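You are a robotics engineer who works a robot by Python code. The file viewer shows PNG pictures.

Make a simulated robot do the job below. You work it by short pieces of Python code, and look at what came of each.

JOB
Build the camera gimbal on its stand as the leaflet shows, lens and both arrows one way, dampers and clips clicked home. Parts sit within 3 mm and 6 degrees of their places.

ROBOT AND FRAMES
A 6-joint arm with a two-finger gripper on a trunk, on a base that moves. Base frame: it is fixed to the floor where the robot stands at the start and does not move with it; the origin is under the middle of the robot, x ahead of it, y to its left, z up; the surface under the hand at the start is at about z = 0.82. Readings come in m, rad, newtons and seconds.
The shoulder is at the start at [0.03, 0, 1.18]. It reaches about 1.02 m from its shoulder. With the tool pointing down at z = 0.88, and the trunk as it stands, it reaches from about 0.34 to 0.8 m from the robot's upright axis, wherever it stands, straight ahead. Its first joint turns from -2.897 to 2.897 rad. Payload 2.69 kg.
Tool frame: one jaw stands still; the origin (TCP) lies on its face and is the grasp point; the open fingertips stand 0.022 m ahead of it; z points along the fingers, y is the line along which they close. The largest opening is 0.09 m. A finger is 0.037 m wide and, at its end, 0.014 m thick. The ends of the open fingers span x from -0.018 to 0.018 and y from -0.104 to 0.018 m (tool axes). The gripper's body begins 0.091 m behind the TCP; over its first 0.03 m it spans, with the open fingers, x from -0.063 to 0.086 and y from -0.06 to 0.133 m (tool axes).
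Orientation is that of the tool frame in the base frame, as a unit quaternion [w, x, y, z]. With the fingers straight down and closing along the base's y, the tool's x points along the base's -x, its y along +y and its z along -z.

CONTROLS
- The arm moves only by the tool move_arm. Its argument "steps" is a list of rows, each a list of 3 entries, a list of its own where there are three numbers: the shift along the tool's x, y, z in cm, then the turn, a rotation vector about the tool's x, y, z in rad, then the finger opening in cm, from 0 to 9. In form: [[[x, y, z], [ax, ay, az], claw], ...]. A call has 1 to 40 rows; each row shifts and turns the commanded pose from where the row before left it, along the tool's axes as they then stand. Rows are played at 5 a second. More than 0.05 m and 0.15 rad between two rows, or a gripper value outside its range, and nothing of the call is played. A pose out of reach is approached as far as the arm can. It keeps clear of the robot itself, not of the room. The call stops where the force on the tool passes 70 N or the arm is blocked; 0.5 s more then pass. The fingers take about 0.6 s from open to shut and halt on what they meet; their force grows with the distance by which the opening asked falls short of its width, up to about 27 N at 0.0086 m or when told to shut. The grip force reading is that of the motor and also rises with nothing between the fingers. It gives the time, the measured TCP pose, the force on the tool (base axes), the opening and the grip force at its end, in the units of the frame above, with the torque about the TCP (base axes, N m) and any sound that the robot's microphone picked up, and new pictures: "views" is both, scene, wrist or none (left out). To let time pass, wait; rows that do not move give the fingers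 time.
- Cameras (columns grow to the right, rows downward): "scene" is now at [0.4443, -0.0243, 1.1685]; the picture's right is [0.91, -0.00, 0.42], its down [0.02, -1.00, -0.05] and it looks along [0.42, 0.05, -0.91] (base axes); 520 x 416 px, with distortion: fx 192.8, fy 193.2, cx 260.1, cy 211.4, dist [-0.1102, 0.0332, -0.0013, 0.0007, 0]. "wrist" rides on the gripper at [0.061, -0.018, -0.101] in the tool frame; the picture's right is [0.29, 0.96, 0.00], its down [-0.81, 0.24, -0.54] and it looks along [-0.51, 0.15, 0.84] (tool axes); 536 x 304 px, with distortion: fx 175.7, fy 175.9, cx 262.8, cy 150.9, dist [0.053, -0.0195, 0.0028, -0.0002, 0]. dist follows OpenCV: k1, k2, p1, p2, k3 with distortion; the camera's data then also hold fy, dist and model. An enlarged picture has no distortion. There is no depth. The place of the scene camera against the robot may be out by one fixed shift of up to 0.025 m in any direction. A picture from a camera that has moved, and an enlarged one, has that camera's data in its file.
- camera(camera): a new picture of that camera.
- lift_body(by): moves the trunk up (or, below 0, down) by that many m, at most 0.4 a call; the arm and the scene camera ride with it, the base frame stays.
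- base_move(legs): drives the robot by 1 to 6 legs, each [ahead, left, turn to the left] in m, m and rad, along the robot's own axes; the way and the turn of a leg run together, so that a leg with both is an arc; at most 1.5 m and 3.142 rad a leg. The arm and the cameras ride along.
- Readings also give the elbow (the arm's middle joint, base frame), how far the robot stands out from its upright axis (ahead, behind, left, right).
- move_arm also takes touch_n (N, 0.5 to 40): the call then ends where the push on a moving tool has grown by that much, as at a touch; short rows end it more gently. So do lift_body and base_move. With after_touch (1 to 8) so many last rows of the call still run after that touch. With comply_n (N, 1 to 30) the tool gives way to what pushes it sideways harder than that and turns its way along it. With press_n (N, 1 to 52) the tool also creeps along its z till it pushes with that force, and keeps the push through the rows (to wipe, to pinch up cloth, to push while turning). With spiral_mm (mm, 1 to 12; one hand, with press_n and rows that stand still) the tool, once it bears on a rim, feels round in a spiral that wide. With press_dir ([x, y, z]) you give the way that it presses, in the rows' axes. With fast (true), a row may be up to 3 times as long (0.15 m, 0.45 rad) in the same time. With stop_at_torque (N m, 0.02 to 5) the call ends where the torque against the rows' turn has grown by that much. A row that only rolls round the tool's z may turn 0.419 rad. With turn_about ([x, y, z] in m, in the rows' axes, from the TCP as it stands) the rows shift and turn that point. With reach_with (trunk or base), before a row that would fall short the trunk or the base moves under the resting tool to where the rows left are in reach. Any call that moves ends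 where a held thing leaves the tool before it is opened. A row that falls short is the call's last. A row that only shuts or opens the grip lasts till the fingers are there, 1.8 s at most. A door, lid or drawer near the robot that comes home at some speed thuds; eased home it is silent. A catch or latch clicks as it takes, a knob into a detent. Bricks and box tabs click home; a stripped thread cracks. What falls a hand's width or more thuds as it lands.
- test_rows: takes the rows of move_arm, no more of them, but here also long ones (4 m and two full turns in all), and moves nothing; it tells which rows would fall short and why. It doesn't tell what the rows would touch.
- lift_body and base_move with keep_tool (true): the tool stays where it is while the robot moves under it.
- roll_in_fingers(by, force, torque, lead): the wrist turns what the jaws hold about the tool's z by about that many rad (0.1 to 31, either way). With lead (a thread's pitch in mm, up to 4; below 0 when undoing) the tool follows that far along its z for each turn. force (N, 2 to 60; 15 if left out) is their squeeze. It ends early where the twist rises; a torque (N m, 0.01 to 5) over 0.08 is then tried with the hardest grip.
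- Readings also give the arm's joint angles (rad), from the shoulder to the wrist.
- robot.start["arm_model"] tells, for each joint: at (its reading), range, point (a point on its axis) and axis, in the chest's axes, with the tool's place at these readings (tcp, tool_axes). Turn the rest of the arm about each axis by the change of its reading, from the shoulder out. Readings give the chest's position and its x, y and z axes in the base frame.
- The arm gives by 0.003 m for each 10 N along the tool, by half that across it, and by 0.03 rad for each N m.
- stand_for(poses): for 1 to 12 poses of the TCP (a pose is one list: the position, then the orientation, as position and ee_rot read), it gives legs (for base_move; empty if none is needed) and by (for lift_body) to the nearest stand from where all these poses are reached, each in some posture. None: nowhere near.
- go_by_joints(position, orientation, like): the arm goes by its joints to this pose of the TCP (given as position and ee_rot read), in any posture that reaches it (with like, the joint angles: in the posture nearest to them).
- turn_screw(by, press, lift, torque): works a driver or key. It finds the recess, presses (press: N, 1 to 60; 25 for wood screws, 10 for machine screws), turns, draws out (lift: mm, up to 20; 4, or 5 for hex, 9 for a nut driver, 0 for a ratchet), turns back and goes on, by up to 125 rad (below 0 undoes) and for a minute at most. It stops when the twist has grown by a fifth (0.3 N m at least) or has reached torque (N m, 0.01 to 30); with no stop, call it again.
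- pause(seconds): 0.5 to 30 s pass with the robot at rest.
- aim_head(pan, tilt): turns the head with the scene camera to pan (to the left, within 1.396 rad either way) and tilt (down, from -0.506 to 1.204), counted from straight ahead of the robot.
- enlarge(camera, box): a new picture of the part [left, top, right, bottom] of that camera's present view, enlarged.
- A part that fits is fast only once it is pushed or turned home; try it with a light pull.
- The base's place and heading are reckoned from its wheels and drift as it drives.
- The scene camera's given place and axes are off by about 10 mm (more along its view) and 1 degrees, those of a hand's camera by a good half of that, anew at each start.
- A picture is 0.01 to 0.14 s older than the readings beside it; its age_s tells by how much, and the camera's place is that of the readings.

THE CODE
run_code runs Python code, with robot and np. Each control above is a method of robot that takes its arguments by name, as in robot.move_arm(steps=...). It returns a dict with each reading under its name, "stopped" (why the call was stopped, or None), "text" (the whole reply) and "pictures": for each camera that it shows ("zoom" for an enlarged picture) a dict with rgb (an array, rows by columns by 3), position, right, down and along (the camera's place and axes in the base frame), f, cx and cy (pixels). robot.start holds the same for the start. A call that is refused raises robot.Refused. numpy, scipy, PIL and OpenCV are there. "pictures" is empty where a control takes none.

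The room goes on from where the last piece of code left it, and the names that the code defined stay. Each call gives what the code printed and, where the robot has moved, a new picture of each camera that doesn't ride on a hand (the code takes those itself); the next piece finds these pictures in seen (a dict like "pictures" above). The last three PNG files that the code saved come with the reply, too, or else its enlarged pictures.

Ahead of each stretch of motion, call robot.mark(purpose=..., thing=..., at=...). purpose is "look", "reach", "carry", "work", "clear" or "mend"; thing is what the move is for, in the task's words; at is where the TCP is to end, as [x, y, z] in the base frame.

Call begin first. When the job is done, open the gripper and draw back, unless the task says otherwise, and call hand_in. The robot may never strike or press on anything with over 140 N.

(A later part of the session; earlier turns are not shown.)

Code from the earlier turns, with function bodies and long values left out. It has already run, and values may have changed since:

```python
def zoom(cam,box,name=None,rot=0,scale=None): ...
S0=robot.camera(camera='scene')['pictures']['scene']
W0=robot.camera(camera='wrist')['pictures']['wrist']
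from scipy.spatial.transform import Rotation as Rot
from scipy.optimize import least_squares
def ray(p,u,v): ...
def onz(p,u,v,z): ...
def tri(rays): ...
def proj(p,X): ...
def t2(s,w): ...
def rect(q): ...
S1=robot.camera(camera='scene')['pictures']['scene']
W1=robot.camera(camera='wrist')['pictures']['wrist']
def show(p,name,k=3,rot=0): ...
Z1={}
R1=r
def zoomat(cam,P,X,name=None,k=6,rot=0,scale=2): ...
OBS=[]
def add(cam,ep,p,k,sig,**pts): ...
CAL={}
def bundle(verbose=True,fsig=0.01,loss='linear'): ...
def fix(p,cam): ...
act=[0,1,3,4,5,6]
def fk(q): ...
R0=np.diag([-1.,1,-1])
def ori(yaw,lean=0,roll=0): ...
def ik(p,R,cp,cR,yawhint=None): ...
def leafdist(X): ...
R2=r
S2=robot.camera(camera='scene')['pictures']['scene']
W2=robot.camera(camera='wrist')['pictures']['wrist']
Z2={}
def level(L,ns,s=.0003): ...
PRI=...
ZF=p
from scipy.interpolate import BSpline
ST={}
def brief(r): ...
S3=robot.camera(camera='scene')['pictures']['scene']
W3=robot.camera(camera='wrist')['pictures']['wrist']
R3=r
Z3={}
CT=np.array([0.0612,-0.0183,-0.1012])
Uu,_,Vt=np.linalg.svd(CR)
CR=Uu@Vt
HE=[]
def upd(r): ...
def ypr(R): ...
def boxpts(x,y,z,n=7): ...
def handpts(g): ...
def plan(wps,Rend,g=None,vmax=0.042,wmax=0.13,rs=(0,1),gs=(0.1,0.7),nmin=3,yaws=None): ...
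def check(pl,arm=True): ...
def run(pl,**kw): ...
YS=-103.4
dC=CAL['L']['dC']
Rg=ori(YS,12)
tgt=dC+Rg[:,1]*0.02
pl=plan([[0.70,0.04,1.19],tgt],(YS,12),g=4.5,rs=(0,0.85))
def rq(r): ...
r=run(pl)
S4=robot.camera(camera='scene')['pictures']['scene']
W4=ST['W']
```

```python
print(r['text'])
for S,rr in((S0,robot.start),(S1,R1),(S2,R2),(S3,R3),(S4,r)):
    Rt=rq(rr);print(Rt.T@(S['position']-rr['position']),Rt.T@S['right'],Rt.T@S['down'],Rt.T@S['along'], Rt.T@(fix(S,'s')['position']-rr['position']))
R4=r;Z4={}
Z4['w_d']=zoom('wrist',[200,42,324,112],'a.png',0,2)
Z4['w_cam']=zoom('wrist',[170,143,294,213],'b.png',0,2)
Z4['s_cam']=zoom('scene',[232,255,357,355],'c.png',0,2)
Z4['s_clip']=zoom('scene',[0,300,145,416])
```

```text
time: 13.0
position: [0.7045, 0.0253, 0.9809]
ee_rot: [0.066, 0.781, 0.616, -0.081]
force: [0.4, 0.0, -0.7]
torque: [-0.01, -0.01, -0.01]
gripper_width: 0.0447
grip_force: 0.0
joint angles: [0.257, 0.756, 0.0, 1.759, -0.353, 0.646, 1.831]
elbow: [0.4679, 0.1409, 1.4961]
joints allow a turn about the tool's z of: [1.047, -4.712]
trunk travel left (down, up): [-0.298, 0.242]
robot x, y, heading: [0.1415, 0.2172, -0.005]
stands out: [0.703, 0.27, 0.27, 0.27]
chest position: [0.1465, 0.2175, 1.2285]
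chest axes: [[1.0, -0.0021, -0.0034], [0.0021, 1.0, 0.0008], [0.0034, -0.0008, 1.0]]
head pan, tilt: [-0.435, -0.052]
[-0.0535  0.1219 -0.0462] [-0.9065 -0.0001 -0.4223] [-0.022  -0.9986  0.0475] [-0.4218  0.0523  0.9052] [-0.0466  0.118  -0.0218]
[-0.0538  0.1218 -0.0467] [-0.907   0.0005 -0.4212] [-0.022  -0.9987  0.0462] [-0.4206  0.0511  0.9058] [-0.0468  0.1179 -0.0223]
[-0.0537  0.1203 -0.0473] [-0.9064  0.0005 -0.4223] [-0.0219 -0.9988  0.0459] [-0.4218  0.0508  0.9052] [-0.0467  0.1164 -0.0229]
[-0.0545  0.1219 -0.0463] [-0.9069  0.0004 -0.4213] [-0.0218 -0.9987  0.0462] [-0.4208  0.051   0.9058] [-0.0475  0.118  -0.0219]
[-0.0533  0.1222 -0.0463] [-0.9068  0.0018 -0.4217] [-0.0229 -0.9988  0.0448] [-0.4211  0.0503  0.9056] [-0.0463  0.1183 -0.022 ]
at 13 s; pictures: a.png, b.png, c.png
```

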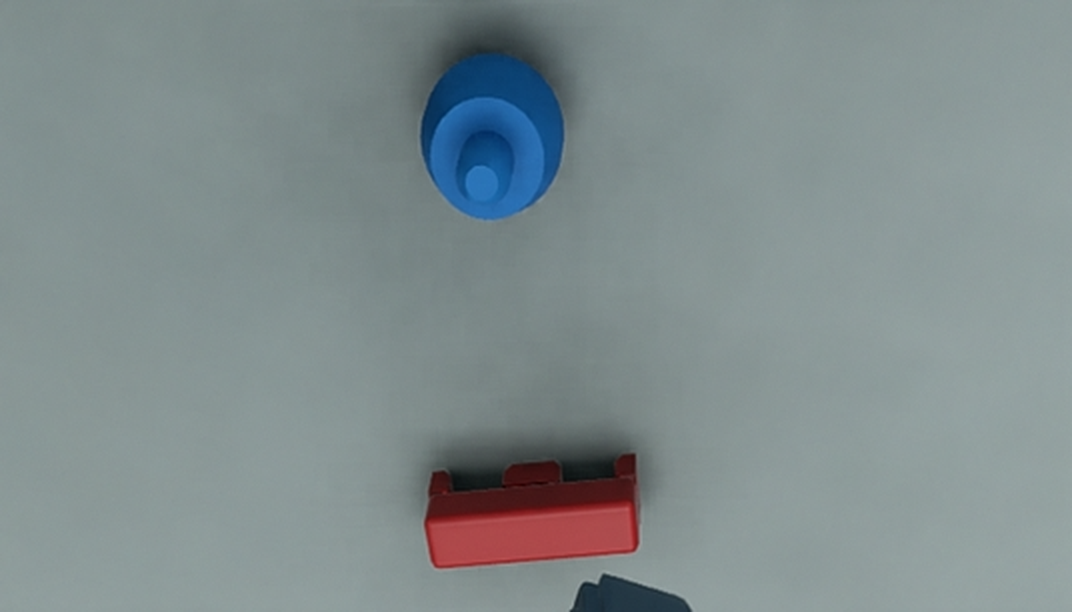

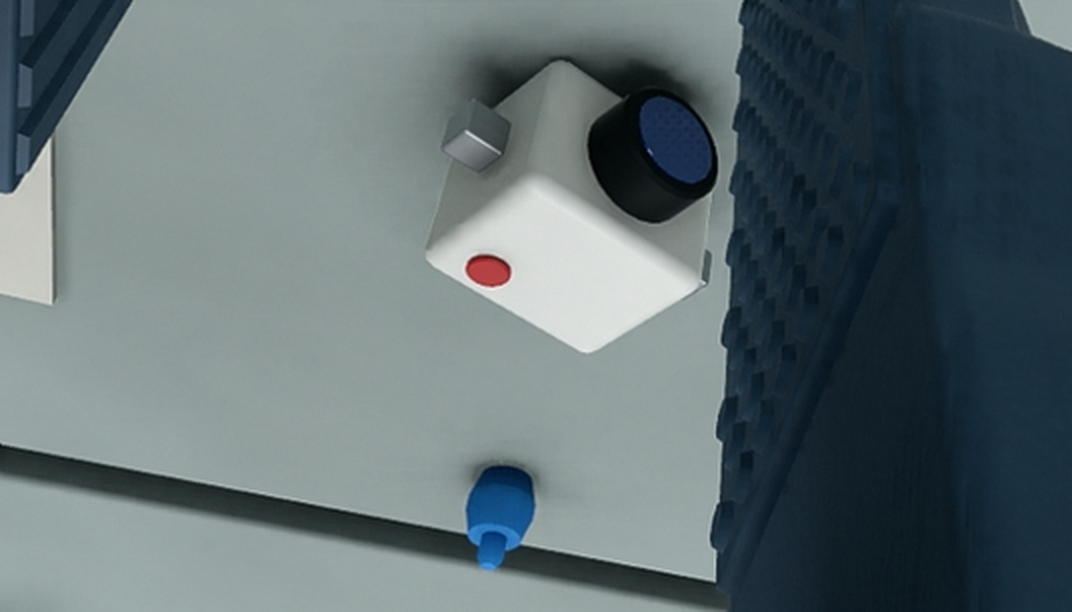

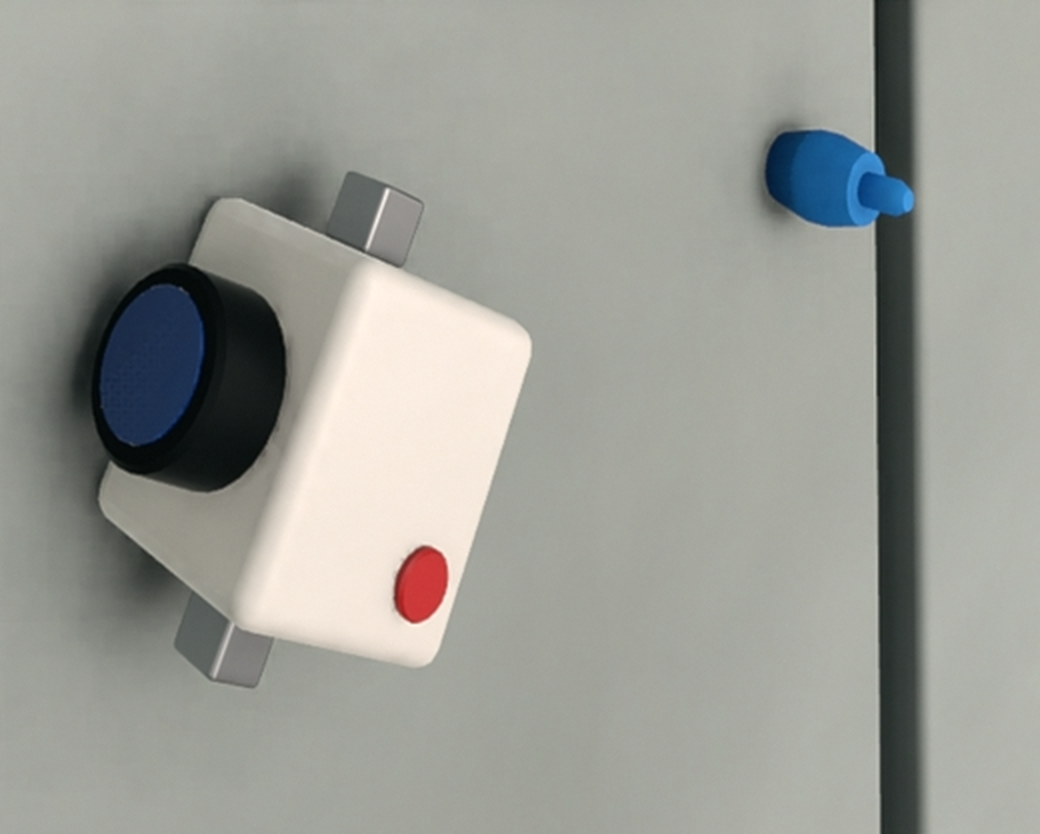

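```python
def orth(p):
    Uu,_,Vt=np.linalg.svd(np.stack([p['right'],p['down'],p['along']],1));return Uu@Vt
STA=[]
NOM={}
def newsta(rr,S,W,ep=1,head='s0'):
    STA.append(dict(p=np.array(rr['position'],float),R=rq(rr),cams={'w':(np.array(W['position']),orth(W)),head:(np.array(S['position']),orth(S))},ep=ep,head=head,S=S,W=W,r=rr))
    for c in {c for s in STA for c in s['cams']}:
        ss=[s for s in STA if c in s['cams']]
        NOM[c]=(np.mean([s['R'].T@(s['cams'][c][0]-s['p']) for s in ss],0),Rot.from_matrix([s['R'].T@s['cams'][c][1] for s in ss]).mean().as_matrix())
    for s in STA:
        Rm=Rot.from_matrix([s['R']]+[v[1]@NOM[c][1].T for c,v in s['cams'].items()]).mean().as_matrix()
        s['Rm']=Rm;s['pm']=np.mean([s['p']]+[v[0]-Rm@NOM[c][0] for c,v in s['cams'].items()],0)
    return len(STA)-1
for a in((robot.start,S0,W0,0),(R1,S1,W1,0),(R2,S2,W2,1),(R3,S3,W3,1),(R4,S4,W4,1)): newsta(*a)
def which(o):
    best=min((np.linalg.norm(v[0]-o),-i,c) for i,s in enumerate(STA) for c,v in s['cams'].items())
    assert best[0]<0.004,best
    return -best[1],best[2]
for o in OBS: o['st'],o['c']=which(o['o'])
def nxy(p,U,V,k):
    o,d=ray(p,(U+.5)/k-.5,(V+.5)/k-.5);c=np.linalg.solve(np.stack([p['right'],p['down'],p['along']],1),d);return c[:2]/c[2]
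def tag(p):
    if 'st' not in p: p['st'],p['c']=which(p['position'])
    return p['st'],p['c']
def add(p,k=2,sig=1,**pts):
    st,c=tag(p)
    for n,(U,V) in pts.items(): OBS.append(dict(st=st,c=c,xy=nxy(p,U,V,k),f=p['f'],n=n,sig=sig))
CAM={}
def bundle(verbose=True,show=None):
    cnt={}
    for o in OBS: cnt.setdefault(o['n'],set()).add((o['st'],o['c']))
    names=sorted(n for n in cnt if len(cnt[n])>1);obs=[o for o in OBS if o['n'] in names]
    cams=sorted({o['c'] for o in obs});sts=sorted({o['st'] for o in obs})
    X0=[]
    for n in names:
        rs=[]
        for o in obs:
            if o['n']==n:
                p,R=STA[o['st']]['cams'][o['c']];d=R@np.r_[o['xy'],1];rs.append((p,d/np.linalg.norm(d)))
        X0.append(CAL['L'].get(n,tri(rs)[0]))
    sg=np.concatenate([np.r_[[.005]*3,[.009]*3,.005] if c=='w' else np.r_[[.015]*3,[.015]*3,.005] for c in cams]+[[.01,.01,.0005,.001,.001,.01]]+[[.0005]*3+[.001]*3]*len(sts))
    nc=7*len(cams);n0=len(sg)
    li=np.array([names.index(o['n']) for o in obs]);ci=np.array([cams.index(o['c']) for o in obs]);si=np.array([sts.index(o['st']) for o in obs]);old=np.array([STA[o['st']]['ep']==0 for o in obs])
    XY=np.array([o['xy'] for o in obs]);WT=np.array([o['f']/o['sig'] for o in obs])*2
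    PM=np.array([STA[i]['pm'] for i in sts]);RM=np.array([STA[i]['Rm'] for i in sts]);NP=np.array([NOM[c][0] for c in cams]);NR=np.array([NOM[c][1] for c in cams])
    def unpack(x):
        q=x[:nc].reshape(-1,7);s=x[nc+6:n0].reshape(-1,6)
        return NP+q[:,:3],NR@Rot.from_rotvec(q[:,3:6]).as_matrix(),1+q[:,6],PM+s[:,:3],RM@Rot.from_rotvec(s[:,3:]).as_matrix()
    def res(x):
        cp,cr,cf,sp,sr=unpack(x);L=x[n0:].reshape(-1,3);X=L[li].copy();d=x[nc:nc+6]
        X[old]=Rot.from_rotvec(d[3:]).apply(X[old]-[0,0,.85])+d[:3]+[0,0,.85]
        t=np.einsum('nji,nj->ni',sr[si],X-sp[si]);c=np.einsum('nji,nj->ni',cr[ci],t-cp[ci])
        out=c[:,:2]/c[:,2:]*cf[ci][:,None];Ld=dict(zip(names,L))
        return np.r_[((out-XY)*WT[:,None]).ravel(),x[:n0]/sg,[v for f in PRI for v in f(Ld)]]
    f=least_squares(res,np.r_[np.zeros(n0),np.ravel(X0)],x_scale=0.01,loss='soft_l1',f_scale=2,max_nfev=25)
    sd=np.sqrt(np.diag(np.linalg.pinv(f.jac.T@f.jac)))
    cp,cr,cf,sp,sr=unpack(f.x)
    for i,c in enumerate(cams): CAM[c]=(cp[i],cr[i],cf[i])
    for i,s in enumerate(sts): STA[s]['pf'],STA[s]['Rf']=sp[i],sr[i]
    CAL['L']=dict(zip(names,f.x[n0:].reshape(-1,3)))
    e=f.fun[:2*len(obs)].reshape(-1,2)/2;print('rms',np.sqrt((e**2).mean()).round(3))
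    if verbose:
        for i,c in enumerate(cams): print(c,(f.x[7*i:7*i+7]*1000).round(1),'sd',(sd[7*i:7*i+7]*1000).round(1),cp[i])
        print('last stations',(f.x[nc+6:n0].reshape(-1,6)[-3:]*1000).round(1).tolist())
        for i,n in enumerate(names):
            if show and n in show: print(n,CAL['L'][n],(sd[n0+3*i:n0+3*i+3]*1000).round(1))
        for o,ee in zip(obs,e):
            if np.linalg.norm(ee)>2.5: print('  big',o['n'],o['c'],o['st'],ee)
def fix(p,tool=False):
    st,c=tag(p);s=STA[st];cp,cr,cf=CAM[c]
    sp,sr=(np.zeros(3),np.eye(3)) if tool else (s.get('pf',s['pm']),s.get('Rf',s['Rm']))
    p=dict(p);p['position']=sp+sr@cp;p['right'],p['down'],p['along']=(sr@cr).T;p['f']=p['f']*cf
    if 'fy' in p:p['fy']=p['fy']*cf
    return p
add(Z4['w_d'],dC=(481,183),c1=(533,535))
add(Z4['w_cam'],btn=(488,272),dB=(489,565),lens=(677,140),tr1=(455,130),tr2=(501,153))
add(Z4['s_cam'],btn=(423,585),dB=(909,198),lens=(152,364),tr1=(214,680))
bundle(show=['dC','dB','btn','lens','c1','pFL','pFR','BR','tr1'])
show(Z4['s_clip'],'a.png',2)
```

```text
rms 2.285
s0 [  2.2  -3.3  20.5 -17.2  -0.6  -9.   -3.2] sd [1.9 1.2 5.7 3.6 2.  6.9 2.7] [-0.0515  0.1183 -0.0261]
w [ -5.5   2.6  -5.1  -1.6   5.1   1.3 -12.2] sd [1.3 1.4 5.6 1.7 4.4 6.5 3. ] [ 0.0558 -0.0161 -0.1062]
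last stations [[0.2, -0.2, -0.0, -0.6, -0.3, -0.9], [-0.4, 0.2, -1.3, 0.3, 1.5, -0.9], [0.1, -0.0, 2.4, 0.4, -0.2, 2.6]]
BR [ 0.3162 -0.2013  0.8268] [1.9 2.4 6. ]
btn [ 0.6418 -0.174   0.8584] [1.4 1.1 5.9]
c1 [ 0.6995 -0.0308  0.835 ] [0.9 1.2 6. ]
dB [ 0.6252 -0.334   0.8466] [2.5 1.6 6. ]
dC [0.69   0.0303 0.8473] [1.  1.1 6. ]
lens [ 0.6781 -0.1499  0.8237] [1.3 1.3 6. ]
pFL [0.5488 0.3273 0.872 ] [2.9 1.4 5.9]
pFR [0.5311 0.2524 0.872 ] [2.4 1.2 5.9]
tr1 [ 0.627  -0.1469  0.829 ] [1.3 1.1 6. ]
  big btn w 4 [ 8.7297 -7.1536]
  big dB w 4 [ 6.9323 -7.7438]
  big lens w 4 [  0.9437 -25.1288]
  big tr1 w 4 [  0.7185 -25.0441]
  big btn s0 4 [13.1105  0.7828]
  big dB s0 4 [ 0.3259 10.0463]
at 13 s; pictures: a.png
```

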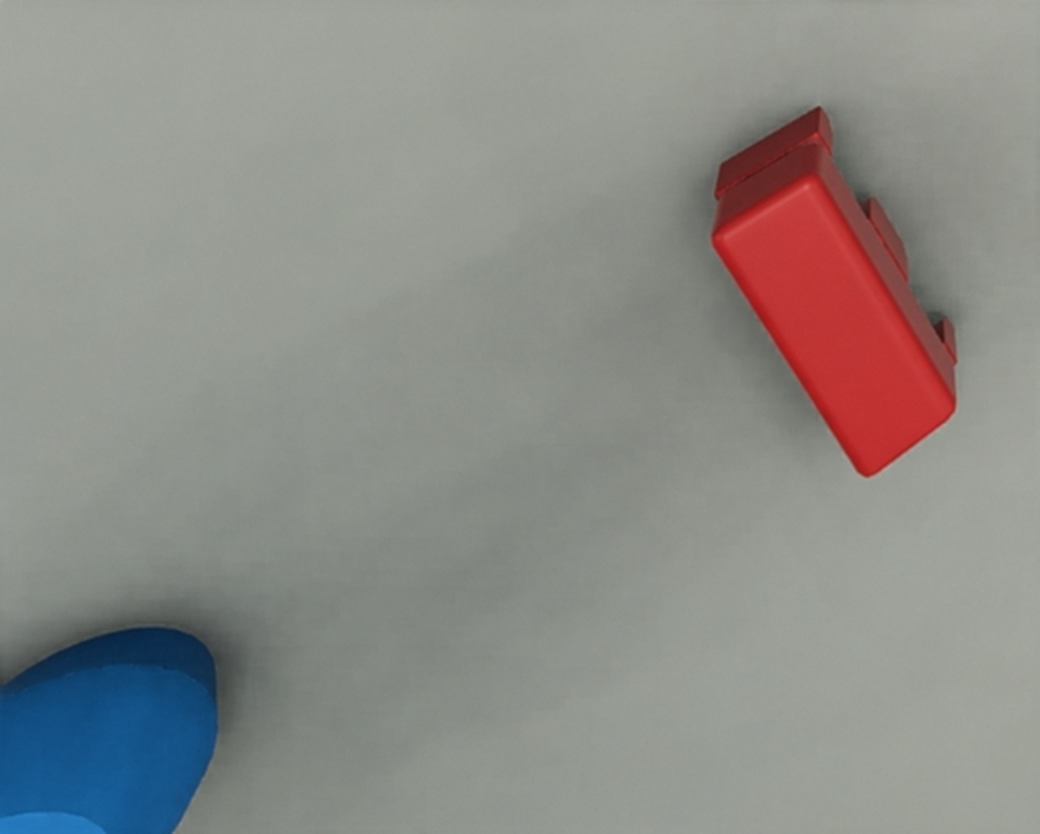

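```python
add(Z4['s_clip'],sig=2,c1=(836,328))
BSH={'sig':1e-5,'v':np.zeros(3)}
def bundle(verbose=True,show=None,loss='linear'):
    cnt={}
    for o in OBS: cnt.setdefault(o['n'],set()).add((o['st'],o['c']))
    names=sorted(n for n in cnt if len(cnt[n])>1);obs=[o for o in OBS if o['n'] in names]
    cams=sorted({o['c'] for o in obs});sts=sorted({o['st'] for o in obs})
    X0=[]
    for n in names:
        rs=[]
        for o in obs:
            if o['n']==n:
                p,R=STA[o['st']]['cams'][o['c']];d=R@np.r_[o['xy'],1];rs.append((p,d/np.linalg.norm(d)))
        X0.append(CAL['L'].get(n,tri(rs)[0]))
    sg=np.concatenate([np.r_[[.005]*3,[.009]*3,.005] if c=='w' else np.r_[[.015]*3,[.015]*3,.005] for c in cams]+[[.01,.01,.0005,.001,.001,.01]+[BSH['sig']]*3]+[[.0005]*3+[.001]*3]*len(sts))
    nc=7*len(cams);n0=len(sg)
    li=np.array([names.index(o['n']) for o in obs]);ci=np.array([cams.index(o['c']) for o in obs]);si=np.array([sts.index(o['st']) for o in obs]);old=np.array([STA[o['st']]['ep']==0 for o in obs]);iss=np.array([o['c']!='w' for o in obs])
    XY=np.array([o['xy'] for o in obs]);WT=np.array([o['f']/o['sig'] for o in obs])*2
    PM=np.array([STA[i]['pm'] for i in sts]);RM=np.array([STA[i]['Rm'] for i in sts]);NP=np.array([NOM[c][0] for c in cams]);NR=np.array([NOM[c][1] for c in cams])
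    def unpack(x):
        q=x[:nc].reshape(-1,7);s=x[nc+9:n0].reshape(-1,6)
        return NP+q[:,:3],NR@Rot.from_rotvec(q[:,3:6]).as_matrix(),1+q[:,6],PM+s[:,:3],RM@Rot.from_rotvec(s[:,3:]).as_matrix()
    def res(x):
        cp,cr,cf,sp,sr=unpack(x);L=x[n0:].reshape(-1,3);X=L[li].copy();d=x[nc:nc+6]
        X[old]=Rot.from_rotvec(d[3:]).apply(X[old]-[0,0,.85])+d[:3]+[0,0,.85]
        X[iss]-=x[nc+6:nc+9]
        t=np.einsum('nji,nj->ni',sr[si],X-sp[si]);c=np.einsum('nji,nj->ni',cr[ci],t-cp[ci])
        out=c[:,:2]/c[:,2:]*cf[ci][:,None];Ld=dict(zip(names,L))
        return np.r_[((out-XY)*WT[:,None]).ravel(),x[:n0]/sg,[v for f in PRI for v in f(Ld)],[v for f in CPRI for v in f(dict(zip(cams,zip(cp,cr,cf))))]]
    f=least_squares(res,np.r_[np.zeros(n0),np.ravel(X0)],x_scale='jac',loss=loss,f_scale=2,max_nfev=30)
    sd=np.sqrt(np.diag(np.linalg.inv(f.jac.T@f.jac)))
    cp,cr,cf,sp,sr=unpack(f.x);BSH['v']=f.x[nc+6:nc+9]
    for i,c in enumerate(cams): CAM[c]=(cp[i],cr[i],cf[i])
    for i,s in enumerate(sts): STA[s]['pf'],STA[s]['Rf']=sp[i],sr[i]
    CAL['L']=dict(zip(names,f.x[n0:].reshape(-1,3)))
    e=f.fun[:2*len(obs)].reshape(-1,2)/2;print('rms',np.sqrt((e**2).mean()).round(3),'cost',round(f.cost,1),f.nfev)
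    if verbose:
        for i,c in enumerate(cams): print(c,(f.x[7*i:7*i+7]*1000).round(1),'sd',(sd[7*i:7*i+7]*1000).round(1),cp[i])
        print('shift',BSH['v'],'drift',f.x[nc:nc+6],'last stations',(f.x[nc+9:n0].reshape(-1,6)[-3:]*1000).round(1).tolist())
        for i,n in enumerate(names):
            if show and n in show: print(n,CAL['L'][n],(sd[n0+3*i:n0+3*i+3]*1000).round(1))
        for o,ee in zip(obs,e):
            if np.linalg.norm(ee)>2.5: print('  big',o['n'],o['c'],o['st'],ee)
CPRI=[]
sh=['dC','dB','btn','lens','c1','pFL','pFR','BR','tr1']
bundle(show=sh)
BSH['sig']=0.015
bundle(show=sh)
```

```text
rms 1.711 cost 2192.5 6
s0 [ -0.5  -5.5  15.2  -8.7  -5.3 -19.9   4. ] sd [1.8 1.  4.7 3.3 1.5 6.5 2.1] [-0.0543  0.1162 -0.0313]
w [ -5.    6.1  -0.8 -11.    5.2 -12.  -18.1] sd [1.1 1.2 4.7 1.3 4.2 6.1 2.2] [ 0.0563 -0.0126 -0.102 ]
shift [-0.  0.  0.] drift [0.0011 0.0059 0.0005 0.0004 0.0037 0.0018] last stations [[-0.2, -0.0, 0.8, -0.2, -0.1, 0.1], [0.2, 0.1, 0.1, -0.2, 3.6, -1.2], [-0.0, -0.1, -0.4, 0.8, -0.1, 0.9]]
BR [ 0.3246 -0.2024  0.8352] [1.6 2.1 4.9]
btn [ 0.6469 -0.171   0.8631] [1.3 0.9 4.8]
c1 [ 0.7034 -0.0261  0.8407] [0.8 1.1 4.8]
dB [ 0.6333 -0.3314  0.8511] [2.3 1.1 4.8]
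dC [0.6927 0.0317 0.853 ] [0.9 1.  4.8]
lens [ 0.6854 -0.1464  0.8387] [1.1 1.1 4.8]
pFL [0.5488 0.3258 0.8777] [2.7 1.  4.8]
pFR [0.532  0.251  0.8775] [2.2 0.9 4.8]
tr1 [ 0.6362 -0.1454  0.8422] [1.1 0.9 4.8]
  big BR s0 0 [-0.7116 -4.2338]
  big BL w 0 [1.0162 3.0612]
  big TL w 0 [-1.3711  2.9006]
  big TR w 0 [-2.8521  1.6908]
  big arrow w 0 [1.932  1.6789]
  big boltFL w 0 [1.1167 2.4002]
  big TL s0 1 [-5.1181 -1.7891]
  big TL w 1 [-2.9032  3.1276]
  big TR w 1 [-4.1828  3.0461]
  big f4 w 1 [-3.7244  3.6494]
  big g4 w 1 [-3.4956  2.9978]
  big TR s0 1 [-6.4819 -5.8932]
  big dB s0 1 [1.9289 1.6534]
  big f4 s0 1 [-5.6476 -3.3836]
  big g4 s0 1 [-4.7274 -3.2014]
  big BR s0 1 [-0.1089  3.0705]
  big c1 s0 1 [ 0.9057 -3.0253]
  big TL w 2 [-2.3198  1.1707]
  big TL s0 2 [-0.6573 -3.3658]
  big dC w 3 [-2.3736  1.0491]
  big TL w 3 [-2.7782  3.3023]
  big c1 w 4 [ 3.4658 -3.4108]
  big btn w 4 [ 6.2613 -2.2429]
  big dB w 4 [ 7.9178 -4.2031]
  big lens w 4 [ 4.1095 -5.3302]
  big tr1 w 4 [ 4.0685 -6.2564]
  big btn s0 4 [3.3031 2.1987]
  big dB s0 4 [1.0557 6.3859]
  big lens s0 4 [4.0756 1.8326]
  big tr1 s0 4 [4.6857 1.7295]
  big c1 s0 4 [9.9762 4.3565]
rms 0.405 cost 125.2 5
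s0 [ -7.7  -5.4  14.7 -18.    1.8 -10.5  -1.1] sd [ 2.   1.3 10.7  3.4  1.6  6.5  2.1] [-0.0614  0.1162 -0.0319]
w [-5.   0.9 -1.1 -1.2  8.2 -0.2  1.1] sd [1.1 1.2 4.8 1.4 4.2 6.1 2.4] [ 0.0563 -0.0177 -0.1022]
shift [-0.0109  0.0017 -0.0143] drift [ 0.0003  0.0005 -0.0001 -0.0002  0.0005  0.0019] last stations [[0.3, 0.0, -0.3, -0.0, 0.1, -0.0], [-0.3, 0.0, 0.3, 0.3, 0.3, 0.0], [-0.0, -0.0, -0.1, 0.1, 0.2, -0.2]]
BR [ 0.3211 -0.1967  0.8217] [1.6 2.2 5. ]
btn [ 0.6411 -0.168   0.8599] [1.2 0.9 4.9]
c1 [ 0.6985 -0.0281  0.8348] [0.8 1.1 4.9]
dB [ 0.6253 -0.3255  0.8474] [2.2 1.2 4.9]
dC [0.6892 0.0315 0.8474] [0.9 1.  4.9]
lens [ 0.6801 -0.1432  0.8393] [1.1 1.1 4.9]
pFL [0.5499 0.3239 0.8698] [2.7 1.  5. ]
pFR [0.5326 0.2503 0.8698] [2.2 0.9 5. ]
tr1 [ 0.6323 -0.1426  0.841 ] [1.1 0.9 4.9]
at 13 s; pictures: none, as the robot has not moved
```

```python
def fix(p,tool=False):
    st,c=tag(p);s=STA[st];cp,cr,cf=CAM[c]
    sp,sr=s.get('pf',s['pm']),s.get('Rf',s['Rm'])
    if c!='w': cp=cp+sr.T@BSH['v']
    if tool: sp,sr=np.zeros(3),np.eye(3)
    p=dict(p);p['position']=sp+sr@cp;p['right'],p['down'],p['along']=(sr@cr).T;p['f']=p['f']*cf
    if 'fy' in p:p['fy']=p['fy']*cf
    return p
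for D in (Z1,Z2,Z3,Z4):
    for p in D.values(): tag(p)
for p in (S0,S1,S2,S3,S4,W0,W1,W2,W3,W4,ZF): tag(p)
Z4['w_fing']=zoom('wrist',[140,70,330,215]);tag(Z4['w_fing'])
robot.mark(purpose='look',thing='fingers and first damper',at=ST['p'].tolist())
r=robot.aim_head(pan=0.0,tilt=0.7);print(r['text'])
S5=robot.camera(camera='scene')['pictures']['scene'];Rt=rq(r)
print(Rt.T@(S5['position']-r['position']),Rt.T@S5['right'],Rt.T@S5['down'],Rt.T@S5['along'])
show(S5,'s.png');upd(r);W5=ST['W'];show(W5,'w.png');print(W5['position'],W4['position'])
```

```text
time: 14.5
position: [0.7043, 0.0256, 0.981]
ee_rot: [0.066, 0.781, 0.616, -0.081]
force: [1.0, 0.6, -1.0]
torque: [0.03, -0.06, 0.0]
gripper_width: 0.0447
grip_force: 0.0
joint angles: [0.257, 0.756, 0.0, 1.761, -0.353, 0.646, 1.833]
elbow: [0.4679, 0.1409, 1.4961]
trunk travel left (down, up): [-0.298, 0.242]
robot x, y, heading: [0.1415, 0.2172, -0.005]
stands out: [0.679, 0.27, 0.27, 0.27]
chest position: [0.1465, 0.2175, 1.2285]
chest axes: [[1.0, -0.0021, -0.0034], [0.0021, 1.0, 0.0008], [0.0034, -0.0008, 1.0]]
head pan, tilt: [-0.002, 0.702]
[ 0.0007  0.0257 -0.0476] [-1.      0.0012 -0.0015] [ 0.0001 -0.763  -0.6464] [-0.0019 -0.6464  0.7629]
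[0.7062 0.1077 1.0678] [0.7064 0.1074 1.0677]
at 15 s; pictures: scene, s.png, w.png
```

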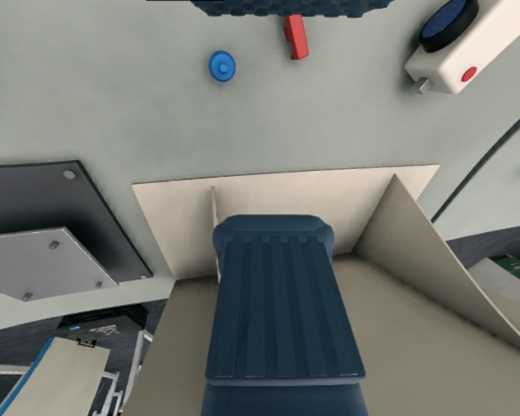

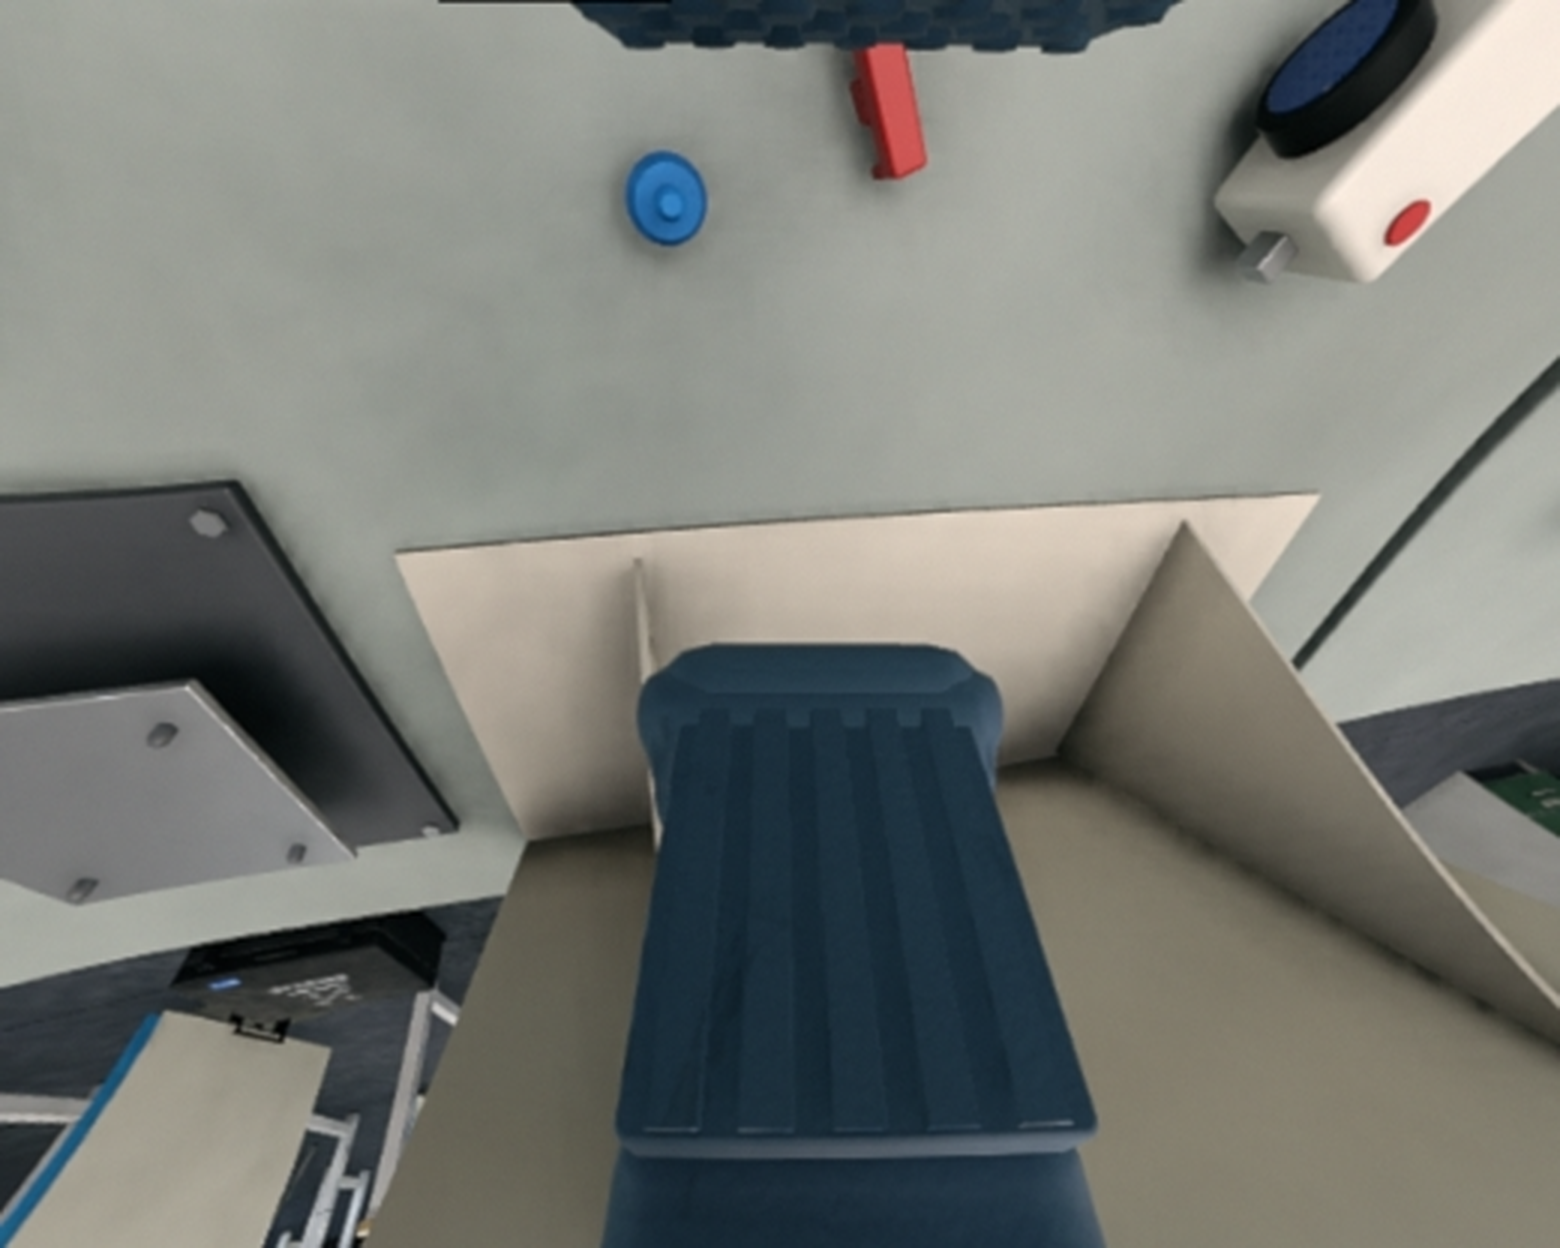

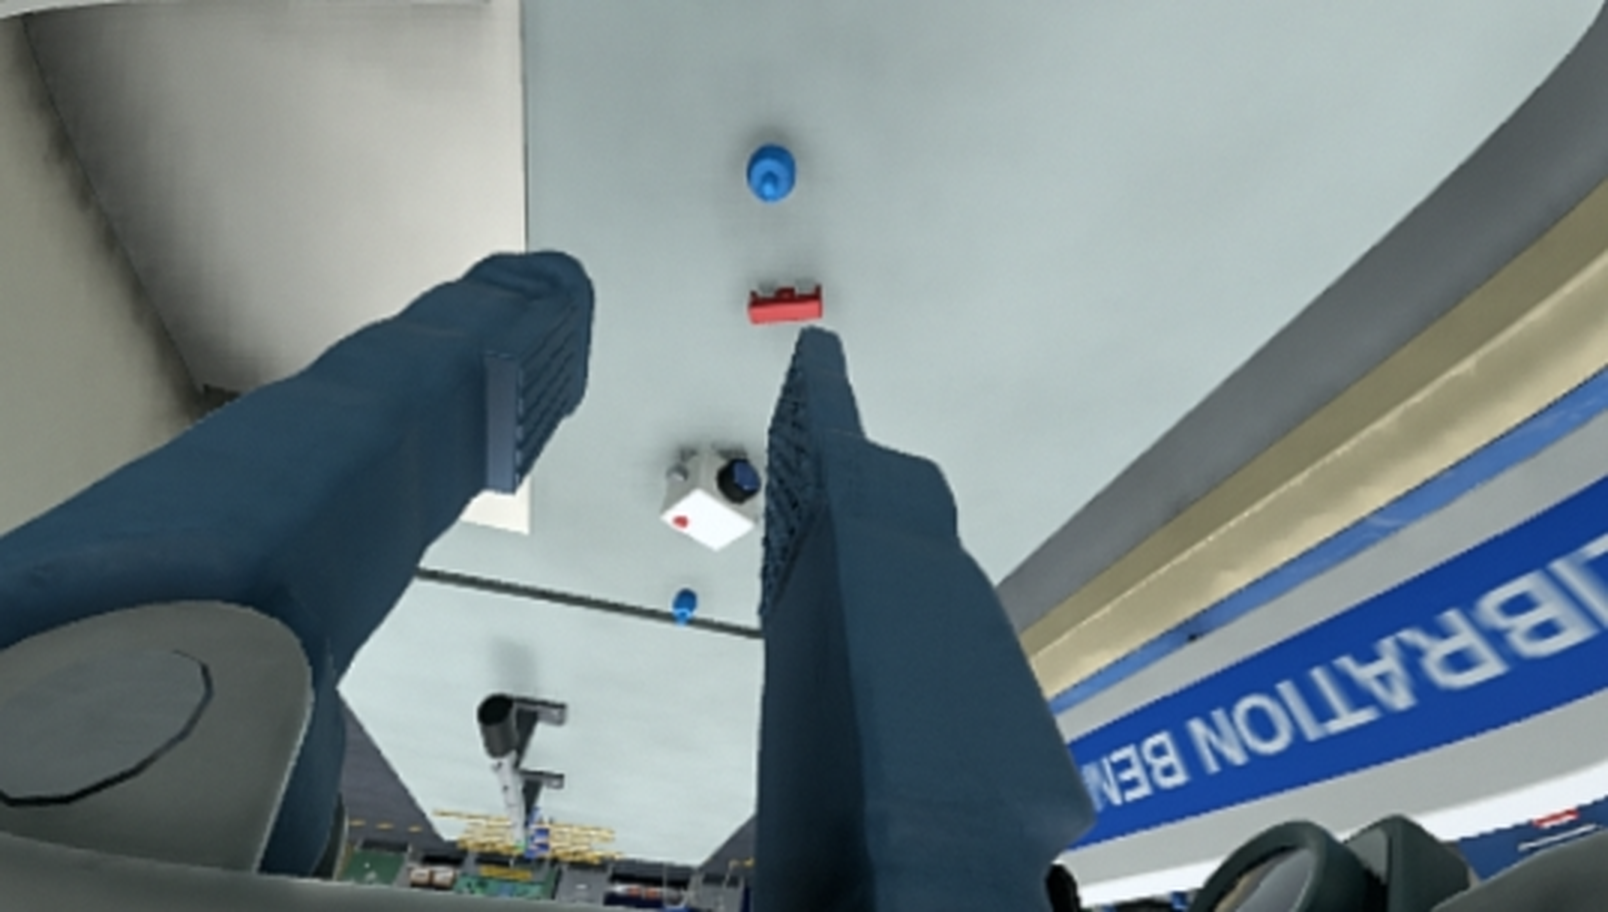

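```python
R5=r;newsta(r,S5,W5,1,'s1');tag(S5);tag(W5);Z5={}
def zm(cam,box,name=None,scale=2):
    p=zoom(cam,box,name,0,scale);p['st']=len(STA)-1;p['c']='w' if cam=='wrist' else STA[-1]['head'];return p
Z5['a']=zm('scene',[0,150,200,310],'a.png')
Z5['b']=zm('scene',[190,0,340,120],'b.png')
Z5['c']=zm('scene',[380,0,520,112],'c.png')
Z5['d']=zm('scene',[170,200,400,400])
Z5['wf']=zm('wrist',[140,75,310,172])
Z5['wd']=zm('wrist',[212,32,302,83])
```

```text
at 15 s; pictures: a.png, b.png, c.png
```

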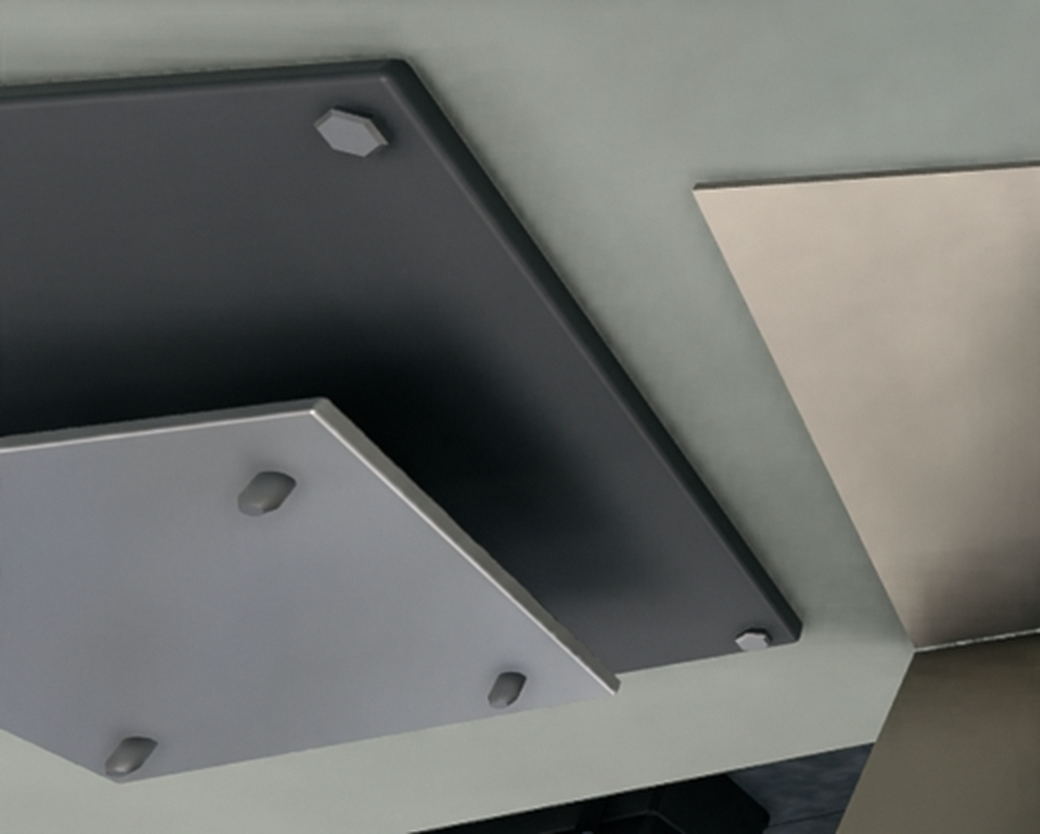

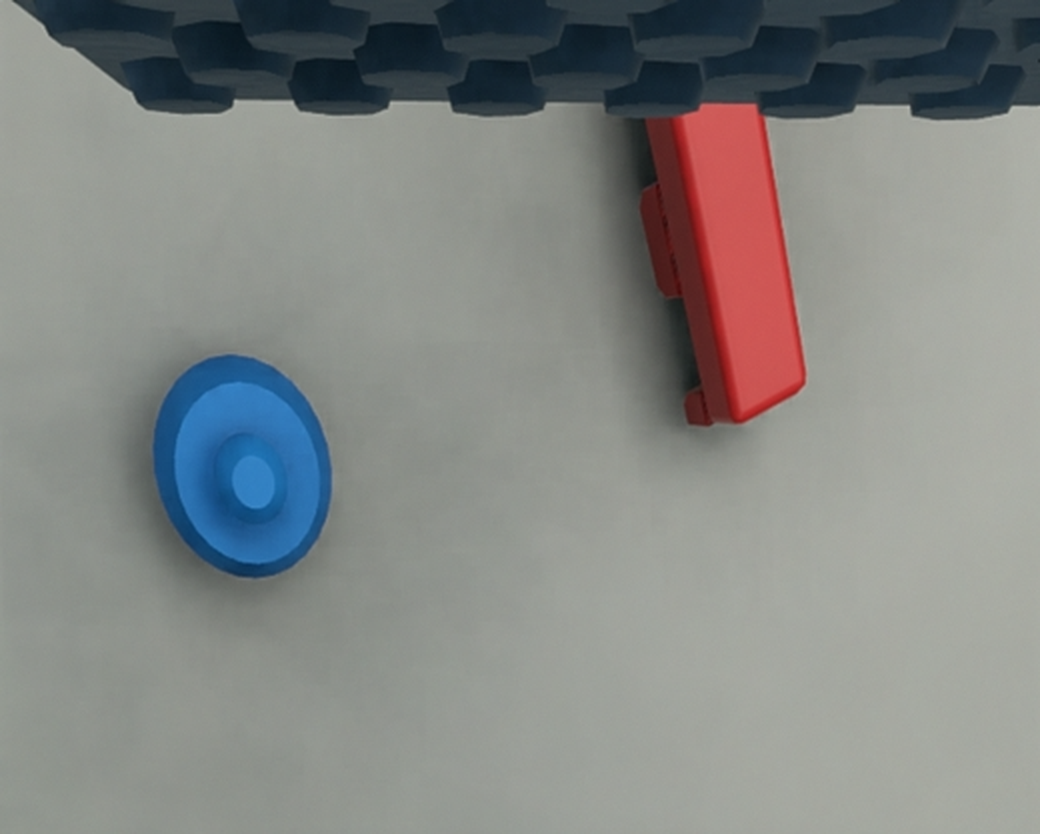

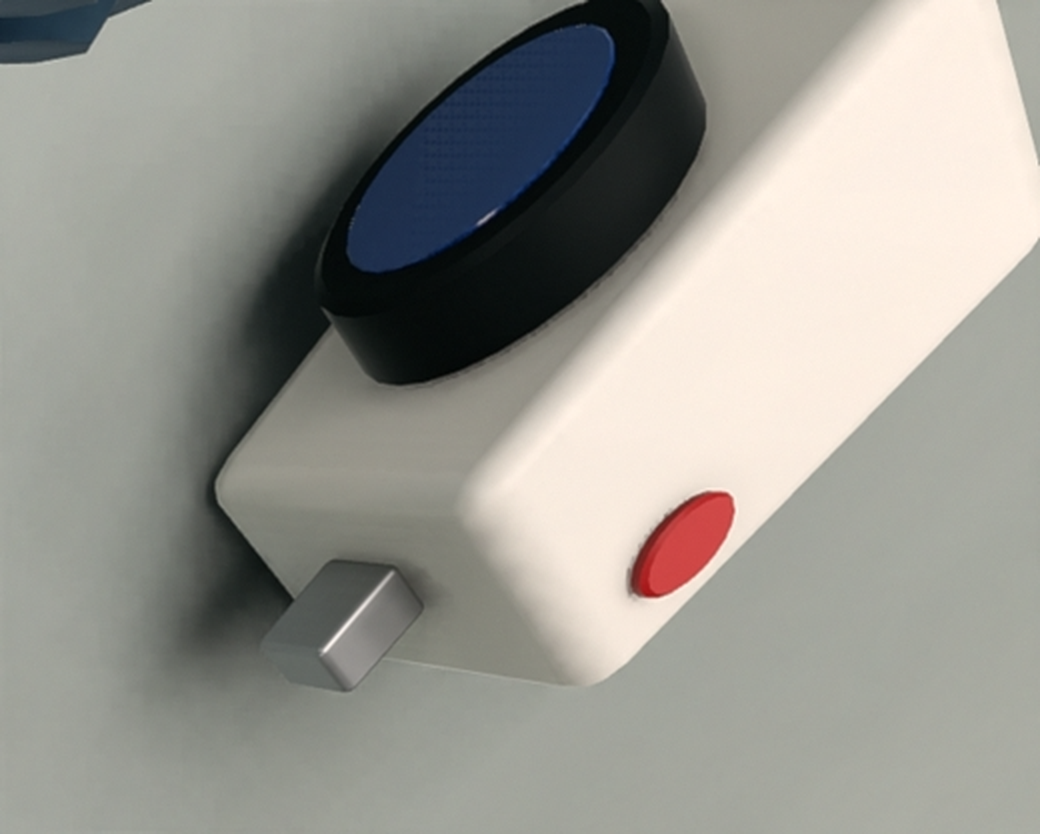

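```python
show(Z5['d'],'a.png',2);show(Z5['wf'],'b.png',3);show(Z5['wd'],'c.png',3)
```

```text
at 15 s; pictures: a.png, b.png, c.png
```

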